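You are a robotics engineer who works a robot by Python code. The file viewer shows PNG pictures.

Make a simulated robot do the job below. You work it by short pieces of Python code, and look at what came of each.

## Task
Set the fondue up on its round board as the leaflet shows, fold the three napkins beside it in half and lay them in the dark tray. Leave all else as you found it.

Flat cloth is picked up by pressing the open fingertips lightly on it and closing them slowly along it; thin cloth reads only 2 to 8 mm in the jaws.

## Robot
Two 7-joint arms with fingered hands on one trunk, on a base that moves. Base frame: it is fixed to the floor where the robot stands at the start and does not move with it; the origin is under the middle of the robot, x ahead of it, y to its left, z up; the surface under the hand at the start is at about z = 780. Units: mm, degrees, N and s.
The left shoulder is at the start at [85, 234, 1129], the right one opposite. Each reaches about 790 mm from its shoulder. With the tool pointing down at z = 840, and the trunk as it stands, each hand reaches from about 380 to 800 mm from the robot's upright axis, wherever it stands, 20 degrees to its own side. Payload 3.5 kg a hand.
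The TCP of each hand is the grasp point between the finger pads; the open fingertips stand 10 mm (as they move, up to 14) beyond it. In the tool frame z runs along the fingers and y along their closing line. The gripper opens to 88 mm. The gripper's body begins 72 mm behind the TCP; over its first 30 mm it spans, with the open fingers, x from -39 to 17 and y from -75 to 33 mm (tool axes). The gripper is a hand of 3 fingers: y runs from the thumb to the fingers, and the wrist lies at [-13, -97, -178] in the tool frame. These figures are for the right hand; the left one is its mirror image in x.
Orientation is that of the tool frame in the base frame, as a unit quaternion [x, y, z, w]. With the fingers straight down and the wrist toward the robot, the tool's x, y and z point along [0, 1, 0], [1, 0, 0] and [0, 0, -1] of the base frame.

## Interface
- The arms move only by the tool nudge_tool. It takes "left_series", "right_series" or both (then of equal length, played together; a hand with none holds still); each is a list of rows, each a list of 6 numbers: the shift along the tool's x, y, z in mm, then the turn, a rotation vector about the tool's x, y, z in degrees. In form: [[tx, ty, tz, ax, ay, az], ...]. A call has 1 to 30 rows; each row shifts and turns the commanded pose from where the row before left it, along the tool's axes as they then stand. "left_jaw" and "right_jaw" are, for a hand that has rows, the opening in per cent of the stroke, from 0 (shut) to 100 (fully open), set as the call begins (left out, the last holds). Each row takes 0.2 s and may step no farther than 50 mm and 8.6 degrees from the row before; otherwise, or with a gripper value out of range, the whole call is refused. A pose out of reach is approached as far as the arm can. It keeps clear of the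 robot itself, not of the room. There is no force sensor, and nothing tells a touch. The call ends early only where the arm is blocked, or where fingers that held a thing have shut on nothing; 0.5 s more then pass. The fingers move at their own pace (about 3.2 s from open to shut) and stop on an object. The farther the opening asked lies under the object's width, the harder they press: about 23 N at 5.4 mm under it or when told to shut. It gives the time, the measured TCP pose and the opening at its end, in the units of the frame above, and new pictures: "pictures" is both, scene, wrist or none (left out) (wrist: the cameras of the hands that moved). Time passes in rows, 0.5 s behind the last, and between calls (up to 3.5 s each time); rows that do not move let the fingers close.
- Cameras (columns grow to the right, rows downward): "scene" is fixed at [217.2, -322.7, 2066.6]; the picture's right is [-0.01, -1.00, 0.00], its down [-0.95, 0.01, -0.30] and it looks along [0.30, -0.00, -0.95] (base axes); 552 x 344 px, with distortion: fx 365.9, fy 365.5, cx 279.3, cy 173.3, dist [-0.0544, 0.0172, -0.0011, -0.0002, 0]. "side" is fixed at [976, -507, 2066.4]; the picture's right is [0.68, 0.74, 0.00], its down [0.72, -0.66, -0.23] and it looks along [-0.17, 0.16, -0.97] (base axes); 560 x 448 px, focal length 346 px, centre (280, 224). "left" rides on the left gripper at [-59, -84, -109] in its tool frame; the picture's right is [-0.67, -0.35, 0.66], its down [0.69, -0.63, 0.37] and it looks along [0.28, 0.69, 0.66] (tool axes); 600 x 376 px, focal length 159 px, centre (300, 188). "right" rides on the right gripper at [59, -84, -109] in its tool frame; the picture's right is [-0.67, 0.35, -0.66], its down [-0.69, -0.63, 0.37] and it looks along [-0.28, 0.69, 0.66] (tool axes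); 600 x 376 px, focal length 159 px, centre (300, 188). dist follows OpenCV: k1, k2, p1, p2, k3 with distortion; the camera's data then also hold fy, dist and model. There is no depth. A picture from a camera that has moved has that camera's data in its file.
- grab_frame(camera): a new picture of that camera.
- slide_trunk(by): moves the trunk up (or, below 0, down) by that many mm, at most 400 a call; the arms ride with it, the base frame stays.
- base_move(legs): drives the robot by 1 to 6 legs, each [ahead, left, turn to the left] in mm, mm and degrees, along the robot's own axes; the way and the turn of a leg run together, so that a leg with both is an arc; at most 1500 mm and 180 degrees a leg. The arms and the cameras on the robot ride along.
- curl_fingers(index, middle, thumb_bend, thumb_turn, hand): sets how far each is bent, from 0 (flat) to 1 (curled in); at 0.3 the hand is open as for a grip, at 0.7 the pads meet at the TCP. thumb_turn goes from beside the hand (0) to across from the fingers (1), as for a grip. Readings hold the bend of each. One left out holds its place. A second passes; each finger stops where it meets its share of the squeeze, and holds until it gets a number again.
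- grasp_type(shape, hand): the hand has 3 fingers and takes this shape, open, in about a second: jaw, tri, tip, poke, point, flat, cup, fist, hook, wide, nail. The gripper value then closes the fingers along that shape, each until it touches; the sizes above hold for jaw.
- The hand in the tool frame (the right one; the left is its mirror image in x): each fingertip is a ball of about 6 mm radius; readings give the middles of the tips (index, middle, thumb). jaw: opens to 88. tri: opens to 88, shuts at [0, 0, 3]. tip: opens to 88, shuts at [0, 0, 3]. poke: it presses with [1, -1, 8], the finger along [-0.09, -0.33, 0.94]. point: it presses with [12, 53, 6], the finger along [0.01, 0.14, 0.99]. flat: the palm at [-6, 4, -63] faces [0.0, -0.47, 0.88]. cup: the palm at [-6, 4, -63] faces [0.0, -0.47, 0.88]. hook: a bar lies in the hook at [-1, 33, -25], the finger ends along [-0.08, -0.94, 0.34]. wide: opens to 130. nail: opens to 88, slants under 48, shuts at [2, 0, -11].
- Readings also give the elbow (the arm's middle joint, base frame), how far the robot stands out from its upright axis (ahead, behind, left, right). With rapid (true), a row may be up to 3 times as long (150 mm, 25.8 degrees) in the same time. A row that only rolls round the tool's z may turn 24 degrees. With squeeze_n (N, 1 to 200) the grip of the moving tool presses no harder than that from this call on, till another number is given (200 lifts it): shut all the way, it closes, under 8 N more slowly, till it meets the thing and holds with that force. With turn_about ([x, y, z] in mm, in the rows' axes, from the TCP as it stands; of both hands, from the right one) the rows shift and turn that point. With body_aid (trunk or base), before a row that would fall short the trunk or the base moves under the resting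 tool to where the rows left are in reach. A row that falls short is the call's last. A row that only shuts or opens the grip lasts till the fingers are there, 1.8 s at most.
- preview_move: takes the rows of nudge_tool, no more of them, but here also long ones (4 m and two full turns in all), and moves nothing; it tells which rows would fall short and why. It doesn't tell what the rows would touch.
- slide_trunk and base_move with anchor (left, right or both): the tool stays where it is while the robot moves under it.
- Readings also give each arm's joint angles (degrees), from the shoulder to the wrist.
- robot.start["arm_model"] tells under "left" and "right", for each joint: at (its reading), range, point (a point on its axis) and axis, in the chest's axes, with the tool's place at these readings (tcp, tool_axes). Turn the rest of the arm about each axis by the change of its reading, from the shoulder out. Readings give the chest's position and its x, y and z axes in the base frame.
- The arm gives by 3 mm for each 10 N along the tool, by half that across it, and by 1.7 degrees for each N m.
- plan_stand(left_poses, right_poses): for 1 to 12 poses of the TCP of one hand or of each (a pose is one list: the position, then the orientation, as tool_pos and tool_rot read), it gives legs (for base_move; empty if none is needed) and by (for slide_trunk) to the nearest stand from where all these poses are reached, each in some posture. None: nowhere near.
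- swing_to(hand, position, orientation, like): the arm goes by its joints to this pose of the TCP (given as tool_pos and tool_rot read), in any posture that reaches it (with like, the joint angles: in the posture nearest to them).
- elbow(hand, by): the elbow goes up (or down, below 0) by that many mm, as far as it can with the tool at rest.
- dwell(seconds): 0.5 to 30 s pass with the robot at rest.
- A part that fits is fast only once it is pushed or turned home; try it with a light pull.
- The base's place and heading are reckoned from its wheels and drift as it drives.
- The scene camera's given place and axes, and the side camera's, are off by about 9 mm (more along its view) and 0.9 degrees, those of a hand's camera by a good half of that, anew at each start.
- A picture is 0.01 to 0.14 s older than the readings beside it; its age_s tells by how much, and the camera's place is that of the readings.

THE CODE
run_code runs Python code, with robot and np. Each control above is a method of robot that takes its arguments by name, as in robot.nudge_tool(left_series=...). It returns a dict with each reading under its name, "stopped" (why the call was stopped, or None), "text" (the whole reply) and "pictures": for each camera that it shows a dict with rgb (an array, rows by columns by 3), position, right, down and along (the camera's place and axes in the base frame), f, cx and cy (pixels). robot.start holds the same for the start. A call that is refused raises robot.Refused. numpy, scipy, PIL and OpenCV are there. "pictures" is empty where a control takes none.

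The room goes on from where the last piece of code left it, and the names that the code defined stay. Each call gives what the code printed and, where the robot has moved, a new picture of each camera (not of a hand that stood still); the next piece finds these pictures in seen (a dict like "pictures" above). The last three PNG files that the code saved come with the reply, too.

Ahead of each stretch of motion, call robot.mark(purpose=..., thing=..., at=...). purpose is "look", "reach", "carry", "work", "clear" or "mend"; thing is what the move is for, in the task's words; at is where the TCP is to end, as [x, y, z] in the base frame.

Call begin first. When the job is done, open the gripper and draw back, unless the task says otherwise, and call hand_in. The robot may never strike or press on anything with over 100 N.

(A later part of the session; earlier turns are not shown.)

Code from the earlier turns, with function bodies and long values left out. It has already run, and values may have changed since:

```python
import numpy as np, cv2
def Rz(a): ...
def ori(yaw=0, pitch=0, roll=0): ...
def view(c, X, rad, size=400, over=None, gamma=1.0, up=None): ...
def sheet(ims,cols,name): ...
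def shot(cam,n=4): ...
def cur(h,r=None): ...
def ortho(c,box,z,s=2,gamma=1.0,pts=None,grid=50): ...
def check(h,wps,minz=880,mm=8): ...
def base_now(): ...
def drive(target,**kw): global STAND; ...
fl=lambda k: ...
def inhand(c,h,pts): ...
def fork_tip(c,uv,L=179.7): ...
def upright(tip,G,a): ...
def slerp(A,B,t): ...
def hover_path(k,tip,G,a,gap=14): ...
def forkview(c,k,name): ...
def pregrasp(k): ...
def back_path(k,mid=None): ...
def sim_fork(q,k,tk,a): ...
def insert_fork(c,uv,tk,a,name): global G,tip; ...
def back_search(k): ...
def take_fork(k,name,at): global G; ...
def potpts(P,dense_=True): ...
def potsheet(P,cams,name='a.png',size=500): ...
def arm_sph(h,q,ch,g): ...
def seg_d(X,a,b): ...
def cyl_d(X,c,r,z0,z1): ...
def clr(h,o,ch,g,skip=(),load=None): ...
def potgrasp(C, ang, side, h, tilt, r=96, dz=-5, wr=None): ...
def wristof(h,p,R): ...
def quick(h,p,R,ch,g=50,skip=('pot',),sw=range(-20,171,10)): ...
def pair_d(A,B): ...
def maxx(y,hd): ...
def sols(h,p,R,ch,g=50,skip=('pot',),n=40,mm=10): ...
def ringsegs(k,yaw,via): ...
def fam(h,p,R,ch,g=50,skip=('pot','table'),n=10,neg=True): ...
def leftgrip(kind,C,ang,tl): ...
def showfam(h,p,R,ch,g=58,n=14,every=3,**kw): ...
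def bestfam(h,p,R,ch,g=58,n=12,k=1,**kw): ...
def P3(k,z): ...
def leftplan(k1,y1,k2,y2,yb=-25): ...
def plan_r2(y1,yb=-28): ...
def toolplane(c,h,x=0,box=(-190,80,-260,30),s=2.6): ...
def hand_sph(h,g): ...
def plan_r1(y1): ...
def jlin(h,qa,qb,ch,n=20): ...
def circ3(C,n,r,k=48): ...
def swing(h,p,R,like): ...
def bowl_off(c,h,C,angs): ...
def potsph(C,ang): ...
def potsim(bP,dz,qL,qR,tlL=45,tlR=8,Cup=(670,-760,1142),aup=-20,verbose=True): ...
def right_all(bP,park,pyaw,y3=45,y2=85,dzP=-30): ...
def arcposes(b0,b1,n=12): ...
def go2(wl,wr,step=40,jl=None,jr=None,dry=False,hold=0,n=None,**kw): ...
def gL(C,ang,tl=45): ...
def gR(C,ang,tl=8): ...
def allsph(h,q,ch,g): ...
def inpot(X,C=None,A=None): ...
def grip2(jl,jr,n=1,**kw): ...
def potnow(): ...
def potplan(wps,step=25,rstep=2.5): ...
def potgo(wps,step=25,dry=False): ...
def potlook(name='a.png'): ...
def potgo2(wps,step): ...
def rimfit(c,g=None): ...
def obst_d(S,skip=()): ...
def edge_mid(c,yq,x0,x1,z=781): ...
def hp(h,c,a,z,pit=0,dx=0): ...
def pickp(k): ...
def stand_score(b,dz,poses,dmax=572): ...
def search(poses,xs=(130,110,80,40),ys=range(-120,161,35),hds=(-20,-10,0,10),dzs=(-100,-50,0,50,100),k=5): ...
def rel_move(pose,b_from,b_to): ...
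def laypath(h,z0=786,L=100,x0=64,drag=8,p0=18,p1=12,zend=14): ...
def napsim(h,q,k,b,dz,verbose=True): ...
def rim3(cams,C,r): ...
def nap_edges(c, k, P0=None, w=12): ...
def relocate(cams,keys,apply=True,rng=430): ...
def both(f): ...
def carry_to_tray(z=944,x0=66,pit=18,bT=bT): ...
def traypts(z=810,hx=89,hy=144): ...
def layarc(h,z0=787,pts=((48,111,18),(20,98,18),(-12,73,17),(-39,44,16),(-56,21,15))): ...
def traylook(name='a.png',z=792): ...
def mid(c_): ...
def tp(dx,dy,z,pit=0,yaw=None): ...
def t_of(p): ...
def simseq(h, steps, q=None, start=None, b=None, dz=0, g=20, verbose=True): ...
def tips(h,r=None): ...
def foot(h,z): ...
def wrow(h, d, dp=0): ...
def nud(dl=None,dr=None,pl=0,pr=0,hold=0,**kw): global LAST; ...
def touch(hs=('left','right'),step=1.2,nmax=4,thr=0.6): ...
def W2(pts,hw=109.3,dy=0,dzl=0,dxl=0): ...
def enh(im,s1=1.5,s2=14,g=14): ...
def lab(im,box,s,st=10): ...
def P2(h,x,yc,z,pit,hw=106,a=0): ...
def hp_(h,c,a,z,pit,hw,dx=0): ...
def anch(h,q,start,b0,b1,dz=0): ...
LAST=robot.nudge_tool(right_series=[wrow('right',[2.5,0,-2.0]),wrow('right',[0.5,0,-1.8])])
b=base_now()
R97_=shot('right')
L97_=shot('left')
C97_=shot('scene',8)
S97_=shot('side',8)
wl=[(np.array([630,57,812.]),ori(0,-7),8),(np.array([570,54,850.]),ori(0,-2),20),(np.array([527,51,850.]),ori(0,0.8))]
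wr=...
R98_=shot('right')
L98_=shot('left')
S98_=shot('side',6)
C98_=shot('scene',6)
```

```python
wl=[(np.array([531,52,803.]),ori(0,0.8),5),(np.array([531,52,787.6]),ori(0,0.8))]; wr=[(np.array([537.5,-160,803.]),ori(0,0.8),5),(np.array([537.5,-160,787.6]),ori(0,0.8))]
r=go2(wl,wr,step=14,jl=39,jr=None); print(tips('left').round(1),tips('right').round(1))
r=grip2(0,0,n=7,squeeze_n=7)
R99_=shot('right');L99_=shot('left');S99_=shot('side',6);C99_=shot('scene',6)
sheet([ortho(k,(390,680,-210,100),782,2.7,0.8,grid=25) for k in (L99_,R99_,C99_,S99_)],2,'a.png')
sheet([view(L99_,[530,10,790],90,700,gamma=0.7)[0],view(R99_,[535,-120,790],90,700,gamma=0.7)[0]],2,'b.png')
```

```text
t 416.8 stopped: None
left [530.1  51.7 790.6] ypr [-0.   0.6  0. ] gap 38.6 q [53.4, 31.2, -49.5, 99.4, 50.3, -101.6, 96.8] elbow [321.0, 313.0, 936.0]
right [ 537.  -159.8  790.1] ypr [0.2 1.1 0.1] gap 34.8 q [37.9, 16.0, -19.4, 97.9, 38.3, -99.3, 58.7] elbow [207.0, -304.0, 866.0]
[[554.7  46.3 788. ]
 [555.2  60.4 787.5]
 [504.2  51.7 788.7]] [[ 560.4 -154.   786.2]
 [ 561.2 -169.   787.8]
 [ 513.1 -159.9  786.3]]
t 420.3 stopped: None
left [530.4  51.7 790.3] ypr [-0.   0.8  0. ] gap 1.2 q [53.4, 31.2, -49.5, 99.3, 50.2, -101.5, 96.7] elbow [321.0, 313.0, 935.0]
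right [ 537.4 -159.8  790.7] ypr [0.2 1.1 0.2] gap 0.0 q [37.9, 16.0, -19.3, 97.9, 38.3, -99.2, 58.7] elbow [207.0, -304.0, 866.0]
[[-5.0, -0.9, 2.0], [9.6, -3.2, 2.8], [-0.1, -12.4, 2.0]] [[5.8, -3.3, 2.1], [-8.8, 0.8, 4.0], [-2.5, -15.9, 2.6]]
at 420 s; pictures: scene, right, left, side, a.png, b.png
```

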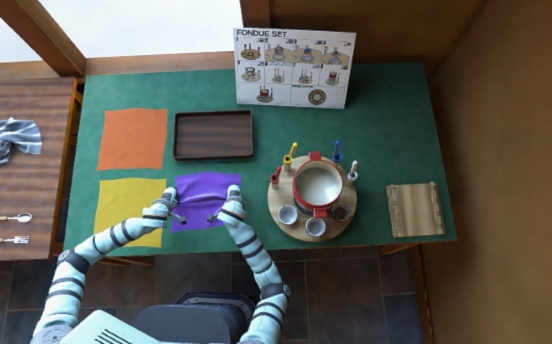

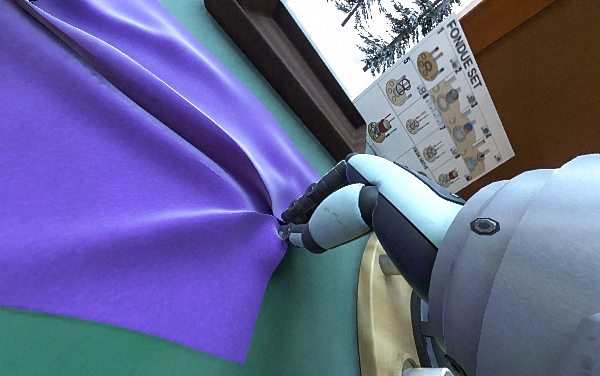

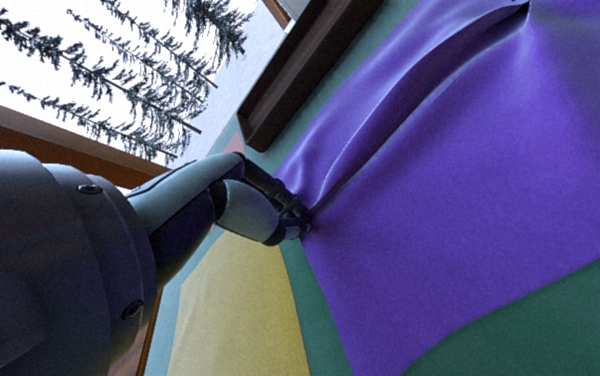

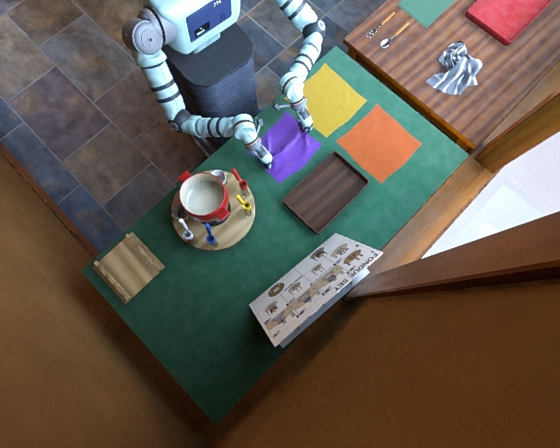

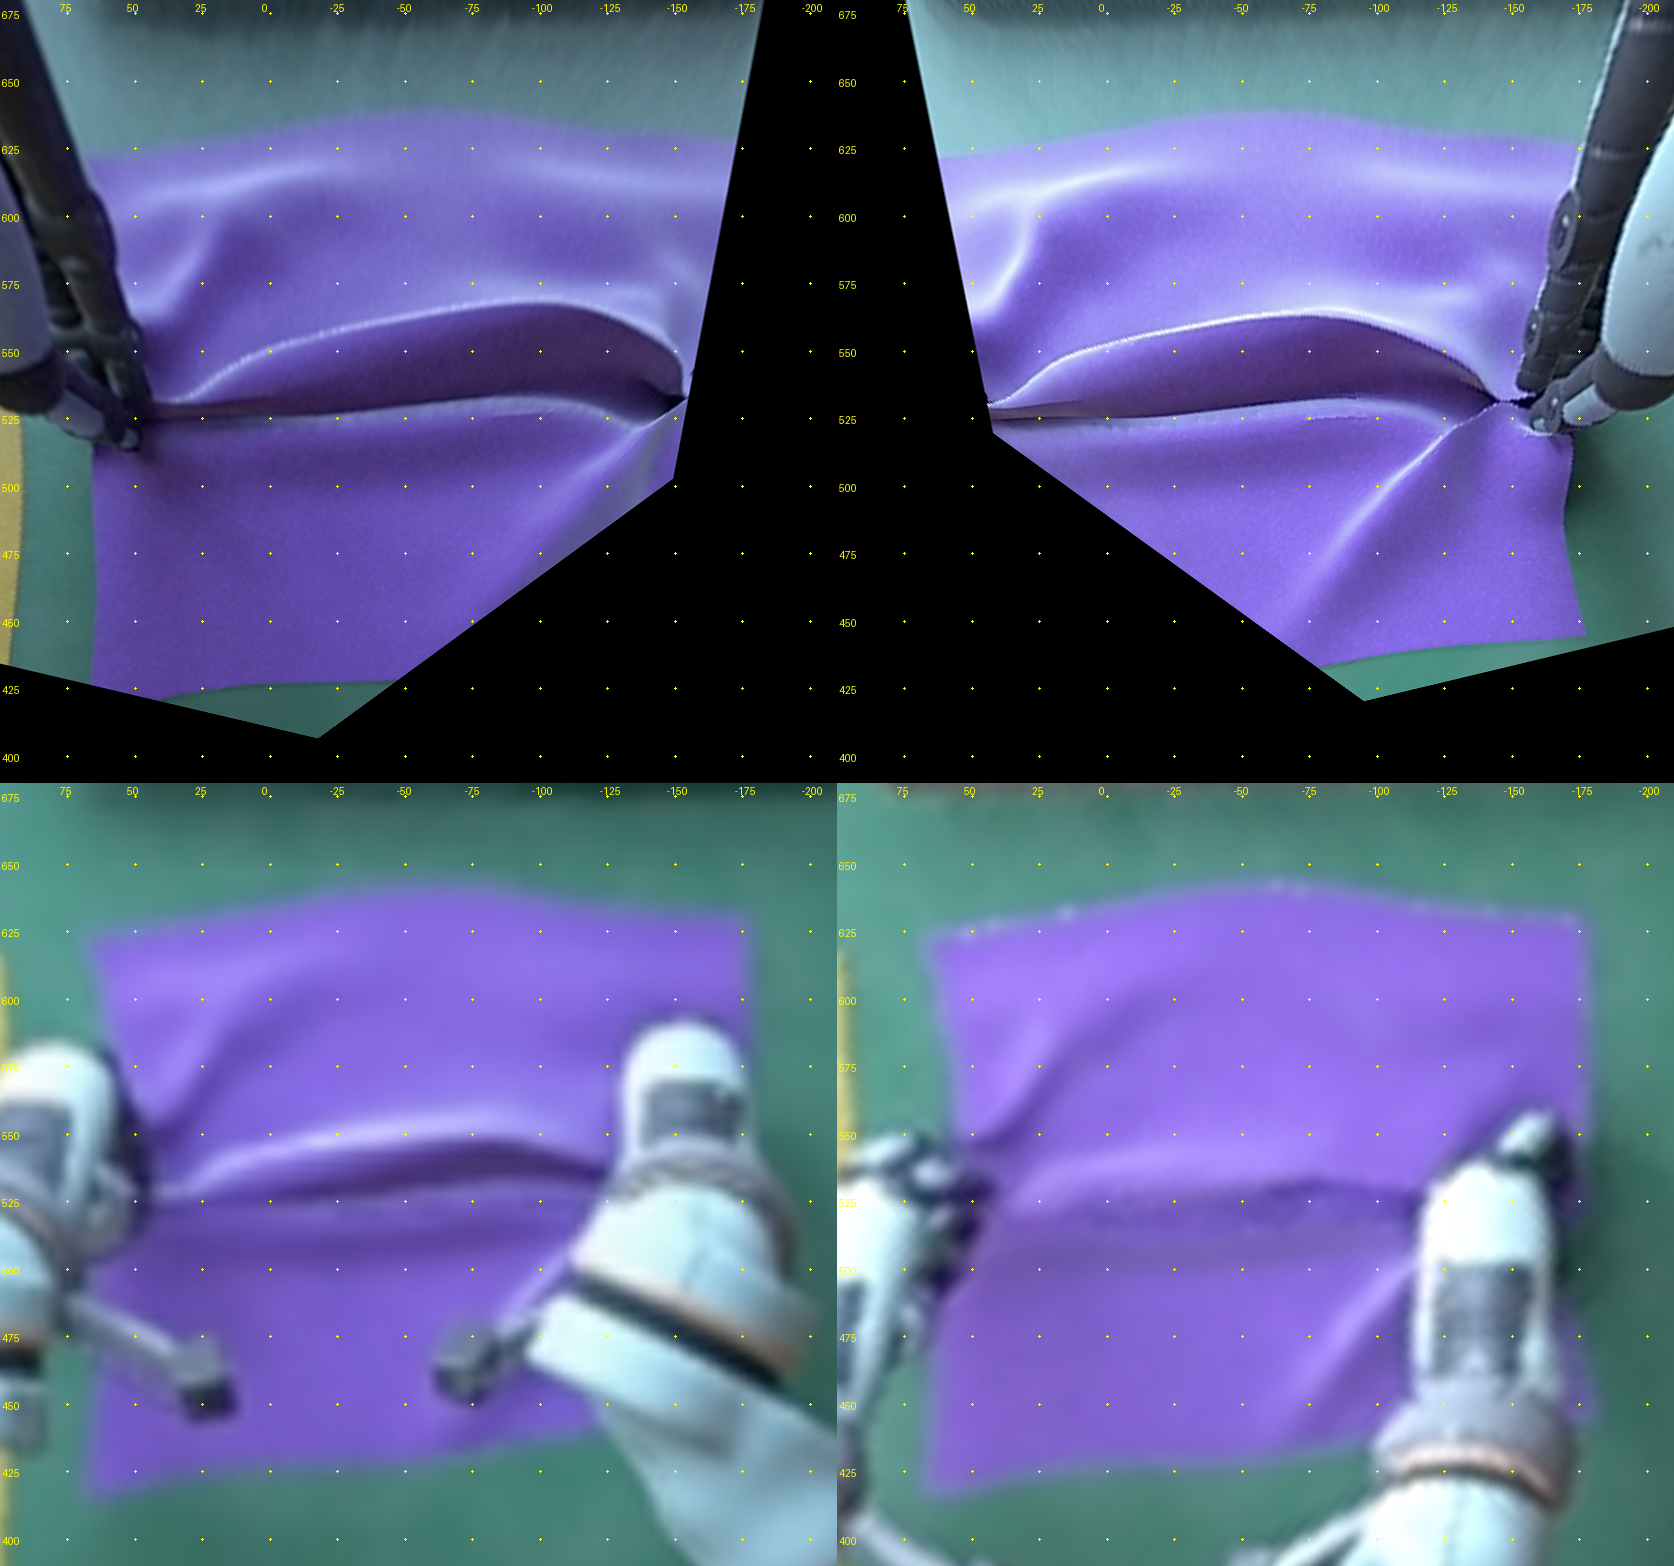

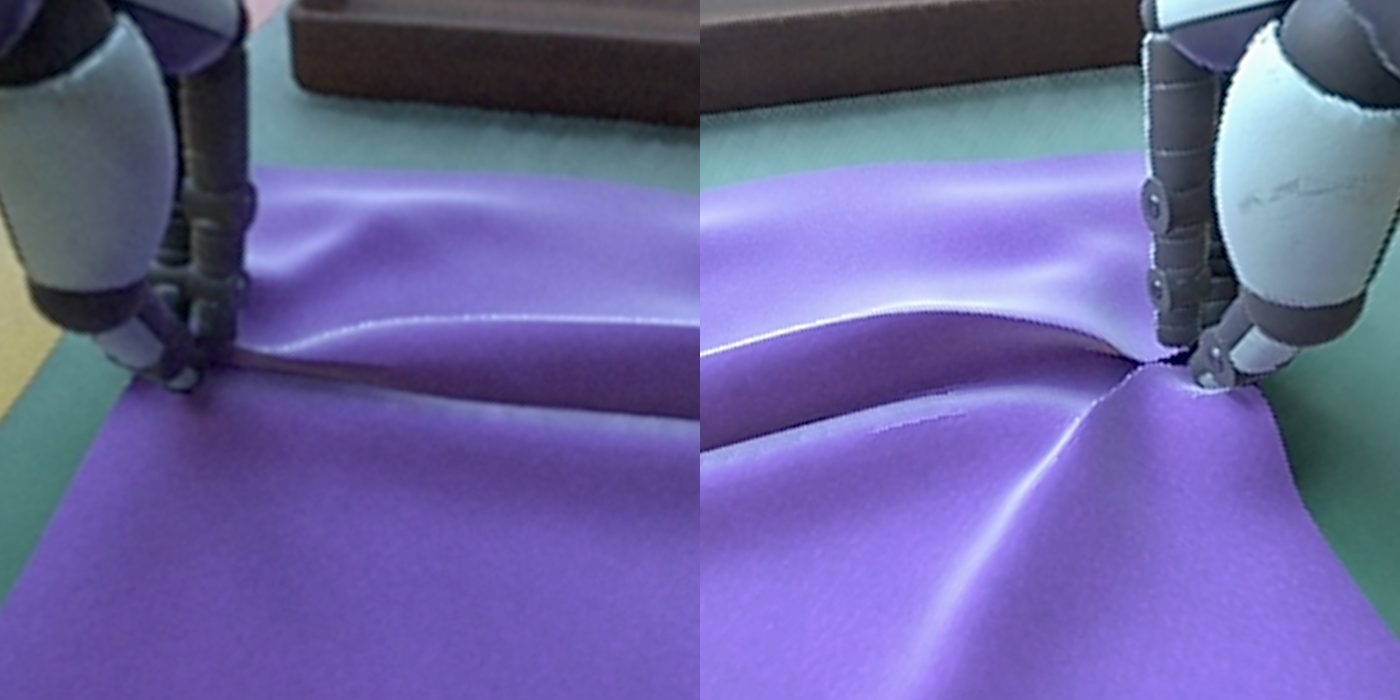

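```python
robot.mark(purpose='mend',thing='purple napkin',at=[650,37,925])
bT=(112,88,-10); b0=base_now(); c0=rel_move((np.array([635,-62,0.]),Rz(0)),bT,b0); a0=b0[2]-bT[2]; print(c0[0],a0)
hw=106.6
wl=[(np.array([528,52.3,850.]),ori(0,3),20),hp_('left',c0[0],a0*0.5,925,12,hw)]; wr=[(np.array([535,-160.3,848.]),ori(0,3),20),hp_('right',c0[0],a0*0.5,921,12,hw)]
for h,w in(('left',wl),('right',wr)):
    simseq(h,[('lift',w),('base','base',bT),('lay',[tp(-85,(hw if h=='left' else -hw),893,12),tp(-10,(hw if h=='left' else -hw),855,12),tp(45,(hw if h=='left' else -hw),801,8)])])
```

```text
[512.89329938 -89.52461273   0.        ] 7.0835976002497745
   lift q [61, 25, -44, 114, 61, -136, 117] elb [319, 272, 956] | elb min z 938 y 272..315 | marg [109, 48, 98, 30, 103, 28, 55] | min|j6| 102 d 386..434 {'fred': 266, 'board': 270, 'pot': 314, 'stand': 342}
   base tcp [642.  44. 925.] {'fred': 252, 'board': 292, 'pot': 314, 'fyel': 315}
   lay q [73, 19, -57, 54, 42, -75, 88] elb [509, 264, 1001] | elb min z 958 y 264..320 | marg [97, 42, 90, 32, 104, 30, 56] | min|j6| 74 d 393..565 {'fred': 239, 'board': 267, 'fyel': 287, 'pot': 314}
   lift q [40, 19, -9, 118, 50, -115, 59] elb [210, -325, 879] | elb min z 867 y -325..-299 | marg [104, 38, 128, 26, 114, 49, 110] | min|j6| 101 d 364..437 {'fred': 75, 'board': 96, 'pot': 135, 'fyel': 150}
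   base tcp [ 628. -168.  921.] {'fred': 66, 'board': 88, 'pot': 134, 'fyel': 127}
   lay q [66, 16, -18, 44, 39, -57, 26] elb [408, -220, 973] | elb min z 880 y -269..-220 | marg [104, 39, 129, 28, 114, 51, 114] | min|j6| 57 d 372..582 {'fred': 33, 'board': 74, 'leaflet': 80, 'fyel': 88}
at 420 s; pictures: none, as the robot has not moved
```

```python
r=go2(wl,wr,step=20,hold=1)
R100_=shot('right');L100_=shot('left')
r=drive(bT)
R101_=shot('right',1);L101_=shot('left',1);S101_=shot('side',4);C101_=shot('scene',4)
m=mid(L100_)-[0,0,55]
sheet([view(k,m,150,700,gamma=0.6)[0] for k in (L100_,R100_)],2,'b.png')
sheet([view(k,mid(L101_)-[0,0,55],170,700,gamma=0.8)[0] for k in (C101_,S101_)],2,'a.png')
print(relocate([L101_,R101_],['yellow','orange'],apply=False))
```

```text
t 423.1 stopped: None
left [507.3  17.2 922.1] ypr [ 3.4 12.   0.1] gap 0.6 q [60.2, 24.9, -44.0, 113.8, 60.3, -135.5, 116.9] elbow [344.0, 272.0, 954.0]
right [ 519.8 -196.3  918.4] ypr [ 3.6 11.8 -0.2] gap 0.0 q [39.2, 19.2, -9.0, 118.3, 49.9, -114.9, 58.7] elbow [214.0, -324.0, 877.0]
t 426.1 stopped: None
left [643.3  44.9 920.8] ypr [-3.8 11.9  0.2] gap 0.6 q [60.1, 24.9, -44.0, 113.8, 60.3, -135.4, 116.9] elbow [514.0, 316.0, 954.0]
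right [ 629.4 -168.6  917.7] ypr [-3.6 11.8 -0.4] gap 0.0 q [39.2, 19.3, -9.0, 118.2, 49.9, -114.9, 58.7] elbow [311.0, -260.0, 877.0]
base [131.6, 96.3, -12.0] [112.9  94.3 -10.3]
shift [ 1.15 -0.83  0.12  0.52] 41 res 0.19
   left 41 [-0.  0.  0.]
[ 1.15372018 -0.82786206  0.11654309  0.52238876]
at 427 s; pictures: scene, right, left, side, b.png, a.png
```

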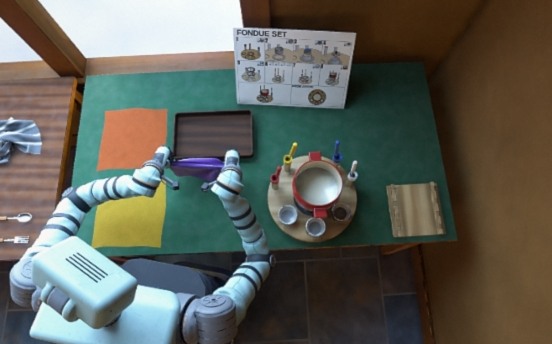

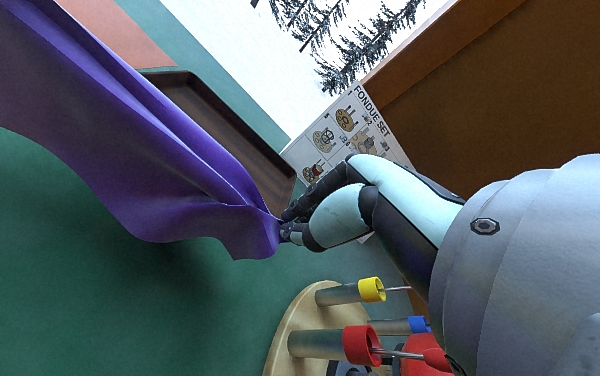

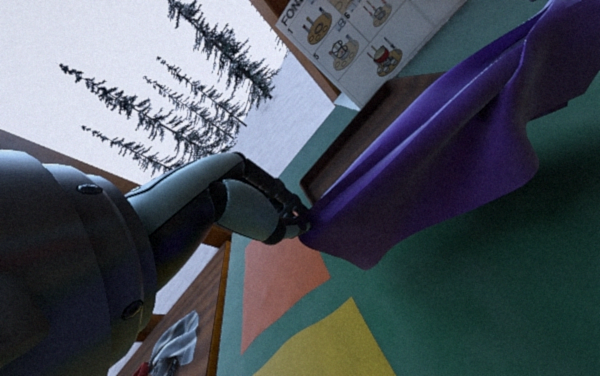

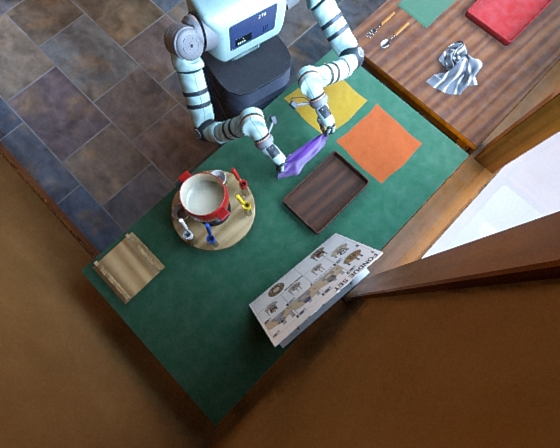

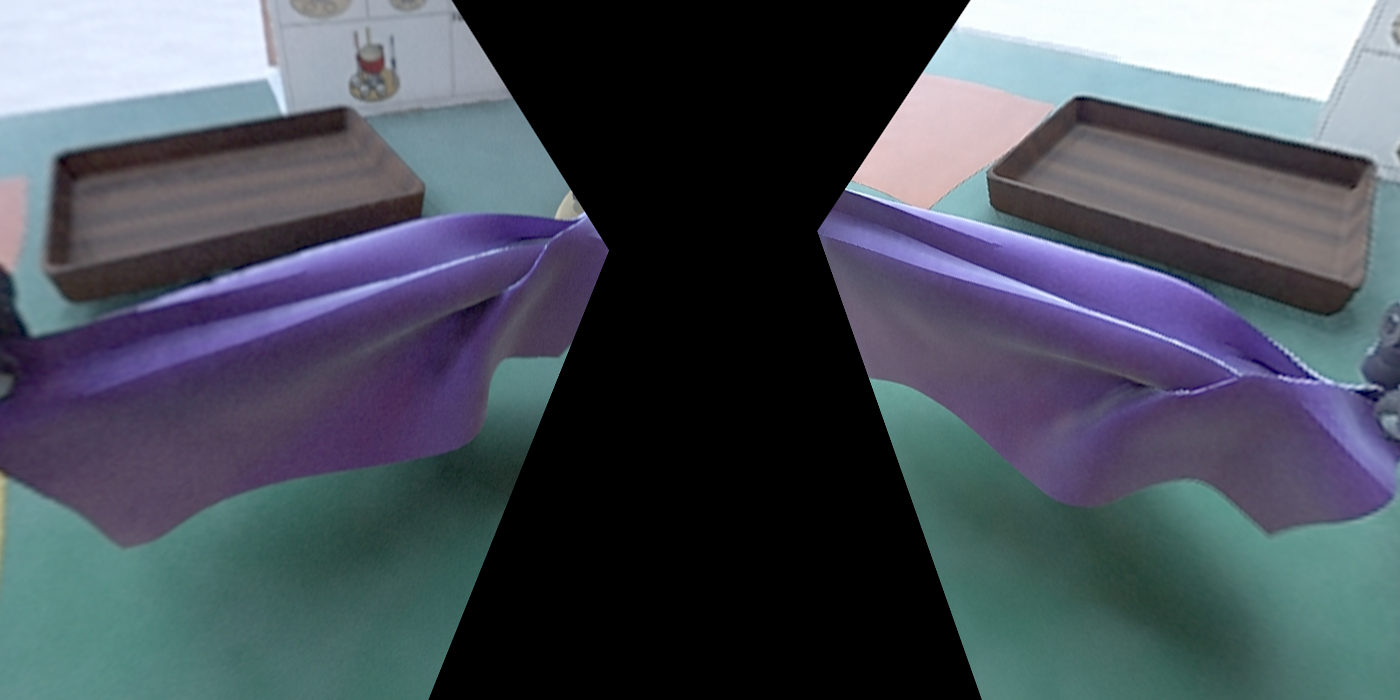

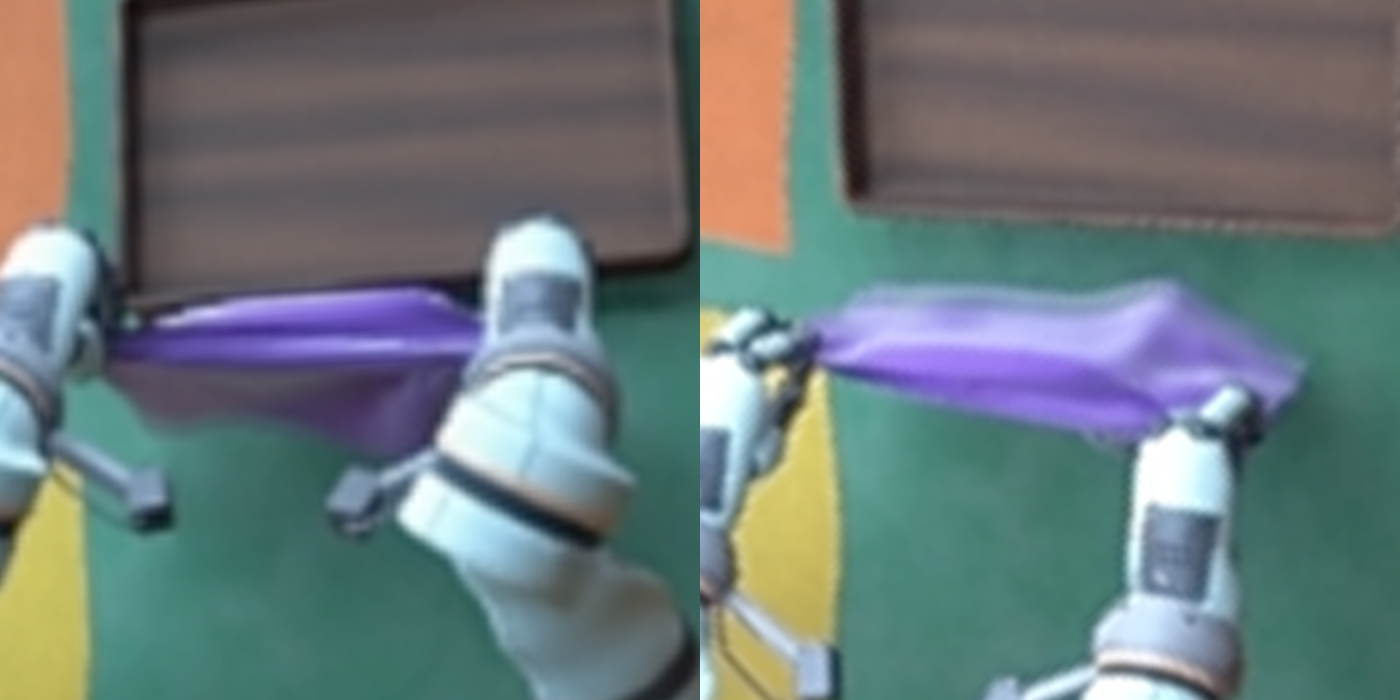

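```python
relocate([L101_,R101_],['yellow','orange'],apply=True)
P=np.vstack(traypts(812)); C101_=shot('scene',6); S101_=shot('side',6); L101_=shot('left');R101_=shot('right')
sheet([ortho(k,(655,895,-240,95),812,2.6,0.6,grid=25,pts=P) for k in (L100_,R100_,C101_,S101_)],2,'b.png')
m=mid(L101_)-[0,0,55]
sheet([view(k,m,150,700,gamma=0.6)[0] for k in (L101_,R101_)],2,'a.png')
```

```text
shift [ 1.15 -0.83  0.12  0.52] 41 res 0.19
   left 41 [-0.  0.  0.]
at 429 s; pictures: b.png, a.png
```

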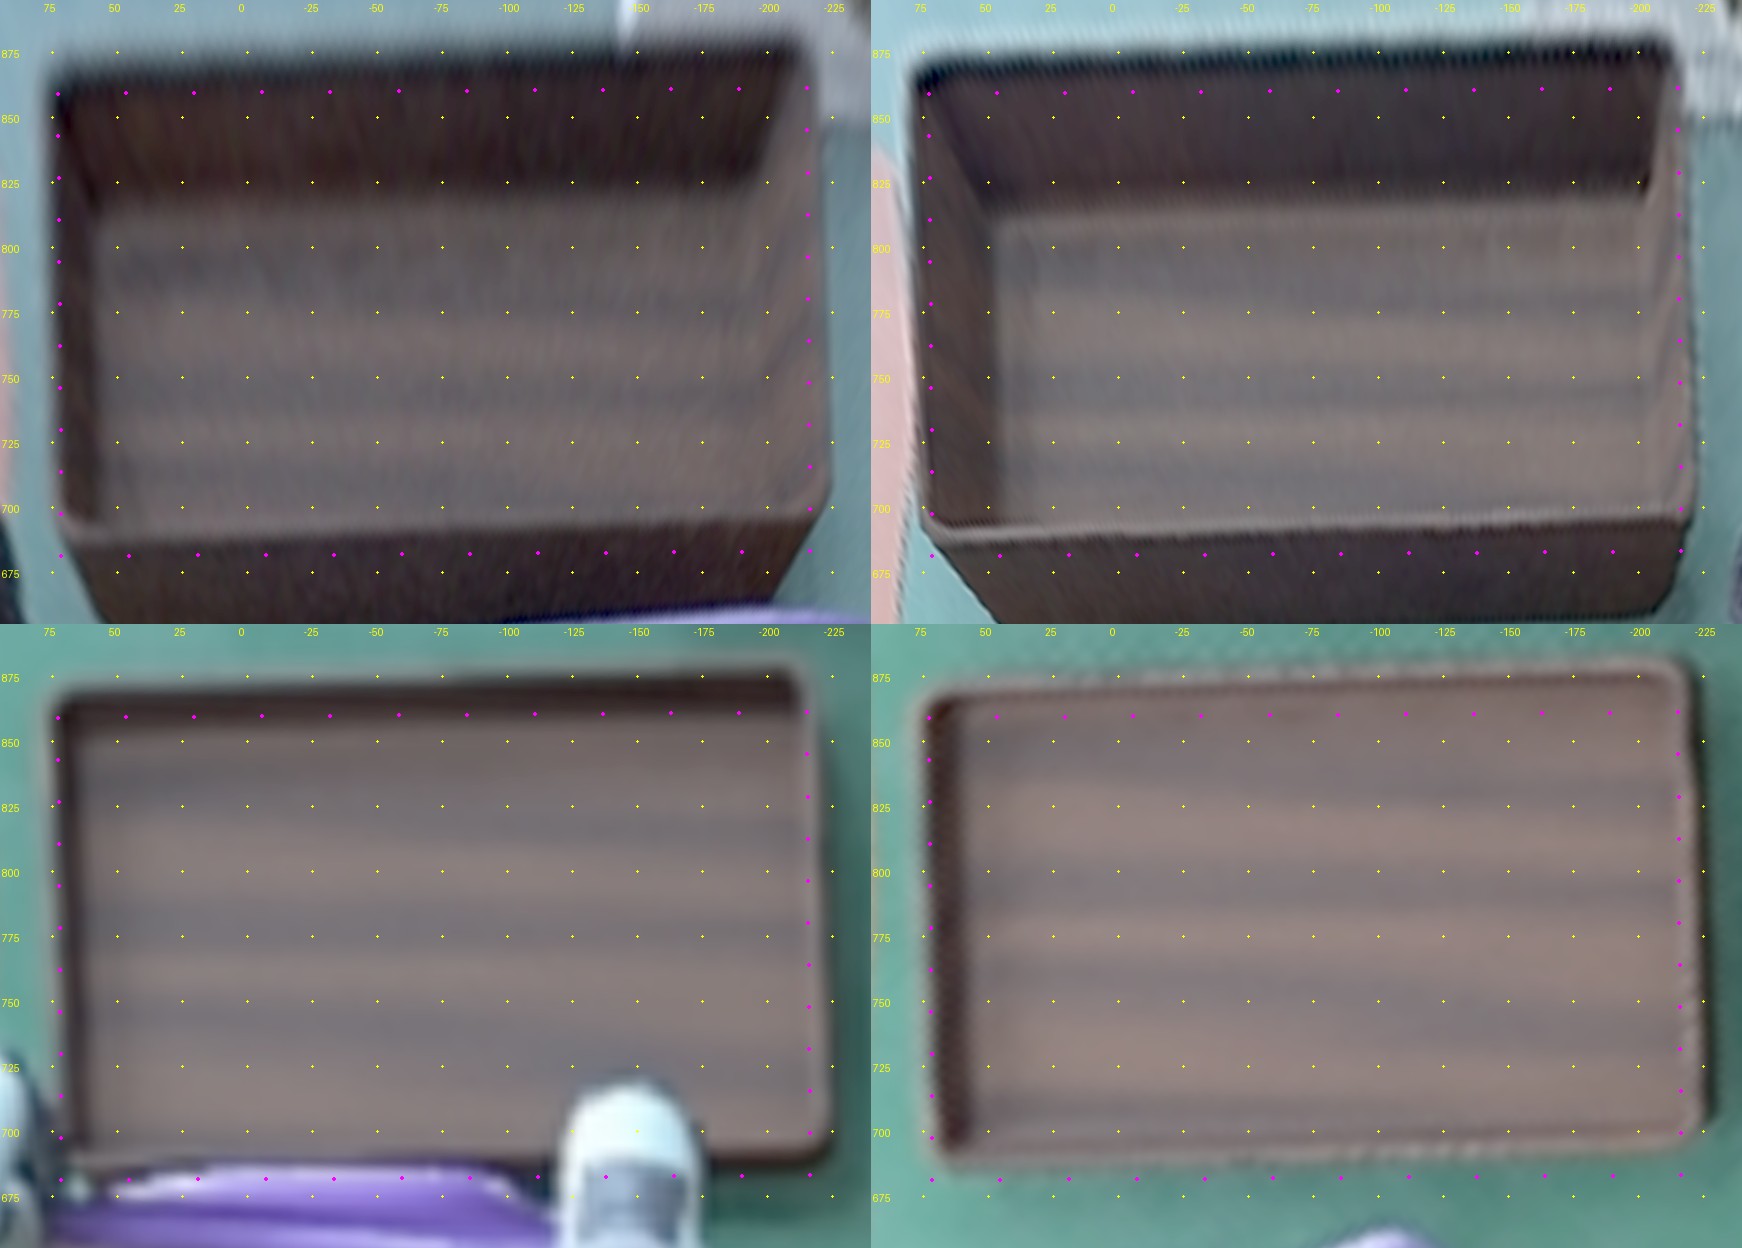

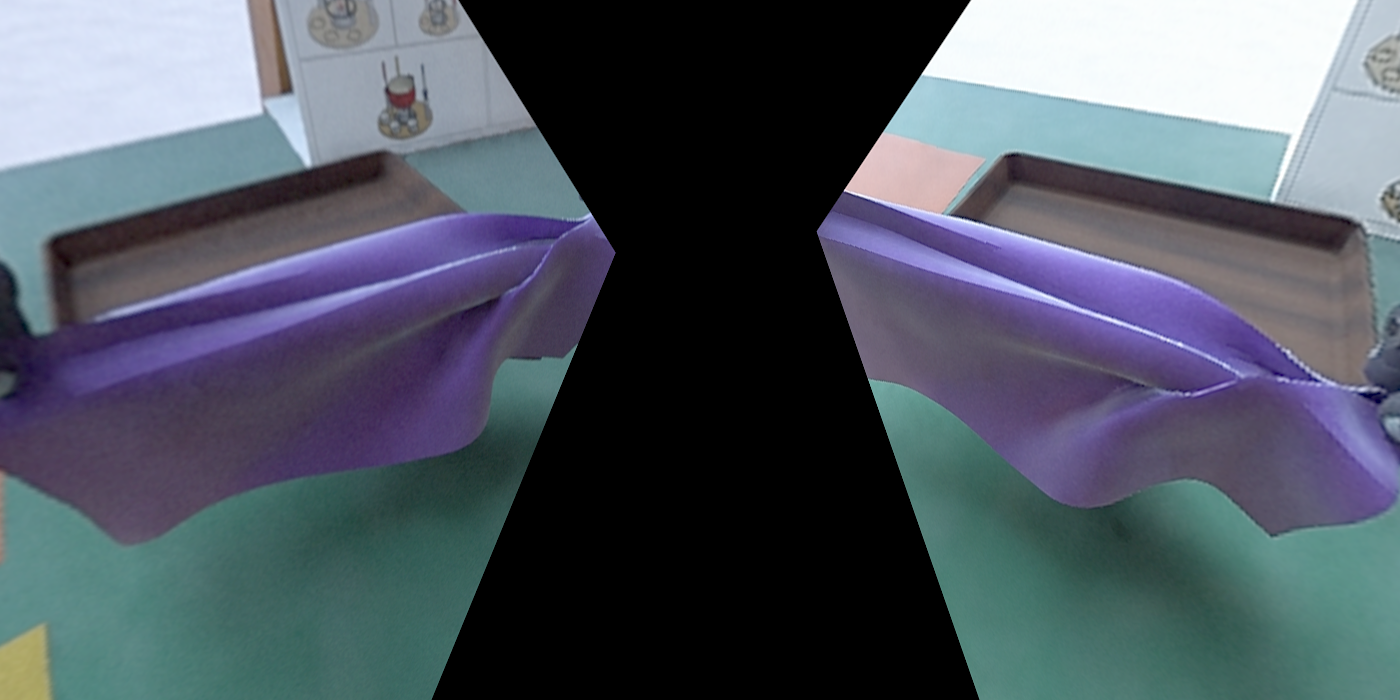

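```python
import inspect
TC=np.array([783.,-73.]); TA=1.7
print(cur('left')[0],cur('right')[0],base_now())
```

```text
[644.55878944  45.13164847 920.8       ] [ 631.05977294 -168.39777937  917.7       ] [114.07785289  93.49140395 -10.19985931]
at 429 s; pictures: none, as the robot has not moved
```

```python
print(t_of(cur('left')[0]),t_of(cur('right')[0]))
pts=[(-135,899,12,30),(-85,893,12,20),(-45,868,12,20),(-10,852,12,20),(43,801,8,0)]
wl,wr=W2(pts,hw=107.3)
simseq('left',[('lay',wl)]); simseq('right',[('lay',wr)])
go2(wl,wr,step=14,dry=True)
s=shot('side',4); c=shot('scene',4); l=shot('left'); r_=shot('right')
sheet([view(s,[700,-60,850],300,700)[0],view(c,[700,-60,850],300,700)[0]],2,'a.png')
sheet([view(l,[650,-60,850],250,700)[0],view(r_,[650,-60,850],250,700)[0]],2,'b.png')
```

```text
[-134.87575474  122.18668476] [-154.70344591  -90.84829514]
   lay q [74, 18, -57, 52, 42, -75, 89] elb [512, 264, 1005] | elb min z 947 y 263..320 | marg [96, 41, 90, 32, 105, 27, 51] | min|j6| 74 d 391..569 {'fred': 236, 'board': 268, 'fyel': 286, 'pot': 309}
   lay q [69, 15, -17, 38, 40, -54, 20] elb [418, -209, 987] | elb min z 879 y -273..-208 | marg [101, 38, 130, 27, 113, 52, 116] | min|j6| 54 d 370..591 {'fred': 32, 'board': 76, 'leaflet': 76, 'fyel': 87}
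19 rows; every row is in reach
left fingertips at the last pose, as now bent (base frame): [[837.0, 11.0, 800.0], [834.0, 25.0, 799.0], [825.0, 15.0, 799.0]]
right fingertips at the last pose, as now bent (base frame): [[836.0, -194.0, 799.0], [836.0, -209.0, 798.0], [824.0, -201.0, 797.0]]
at 429 s; pictures: scene, side, a.png, b.png
```

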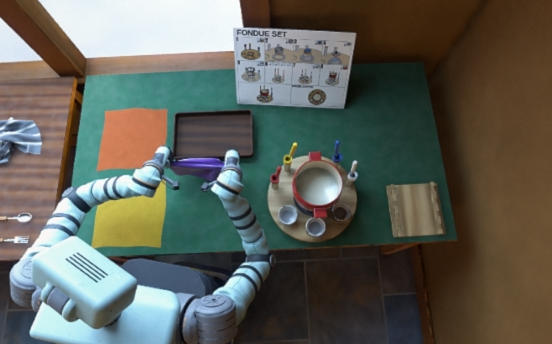

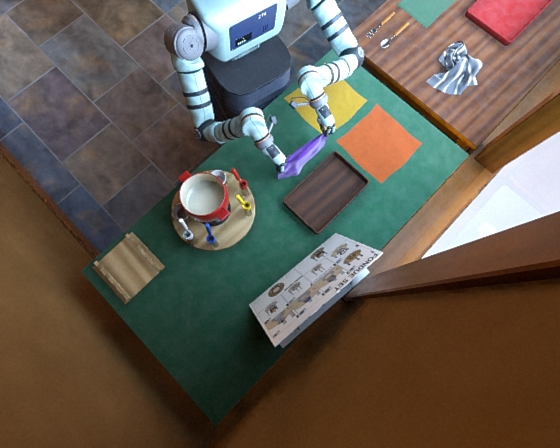

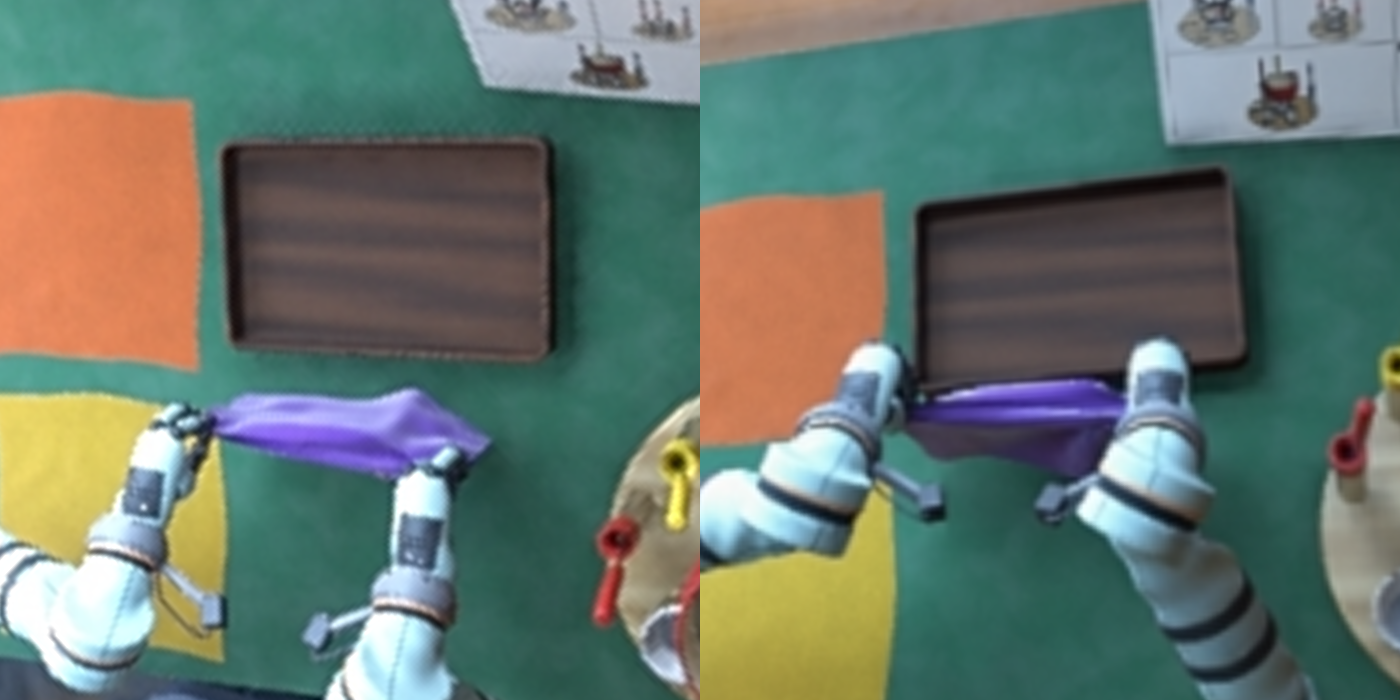

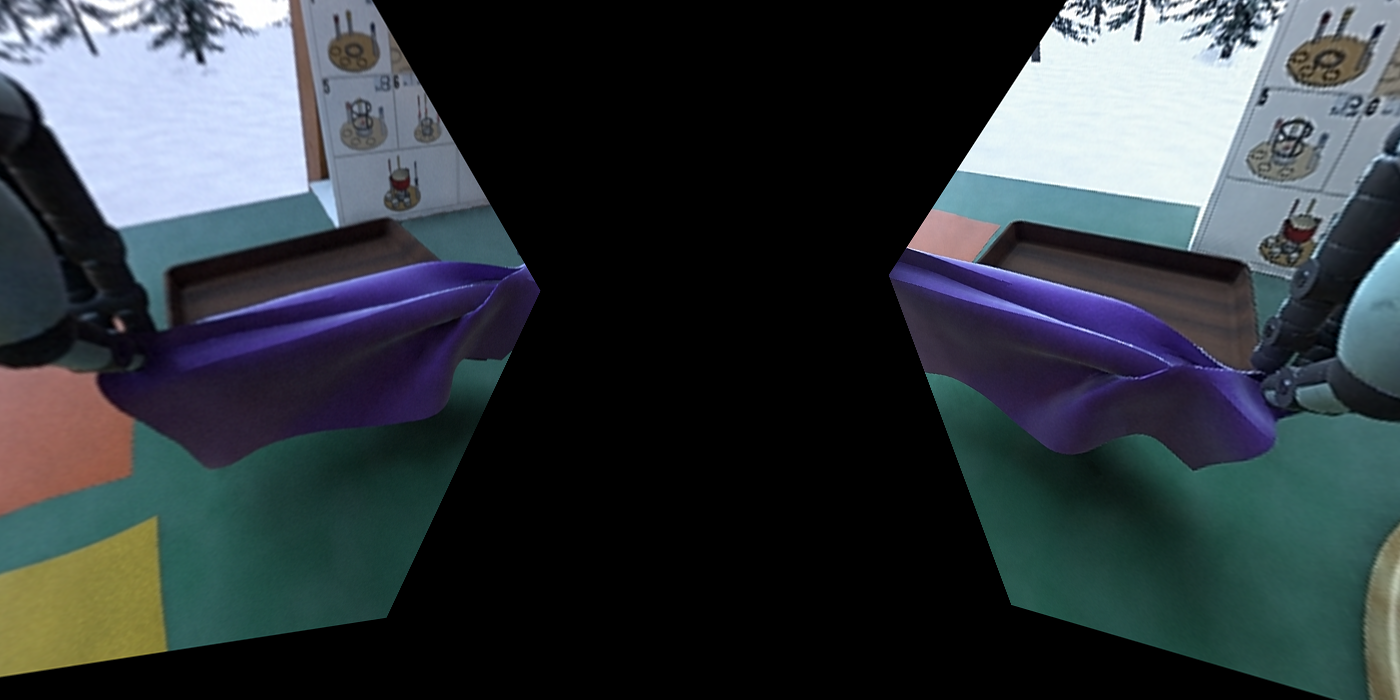

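```python
robot.mark(purpose='carry',thing='purple napkin',at=list(map(float,tp(43,0,801)[0])))
pts=[(-132,900,12,30),(-85,893,12,20),(-45,868,12,20),(-8,850,12,0)]
wl,wr=W2(pts,hw=107.6)
r=go2(wl,wr,step=12)
l,r_,c,s=traylook()
sheet([view(s,[750,-70,830],220,700)[0],view(c,[750,-70,830],220,700)[0]],2,'c.png')
```

```text
t 432.3 stopped: None
left [770.6  33.9 851.4] ypr [ 1.8 11.9 -0.2] gap 0.6 q [68.9, 24.2, -52.8, 78.6, 42.7, -96.0, 101.4] elbow [533.0, 292.0, 989.0]
right [ 776.9 -180.8  851. ] ypr [ 1.8 12.2  0. ] gap 0.0 q [54.3, 19.8, -14.1, 73.6, 40.3, -73.1, 33.2] elbow [375.0, -254.0, 931.0]
at 432 s; pictures: scene, right, left, side, a.png, b.png, c.png
```

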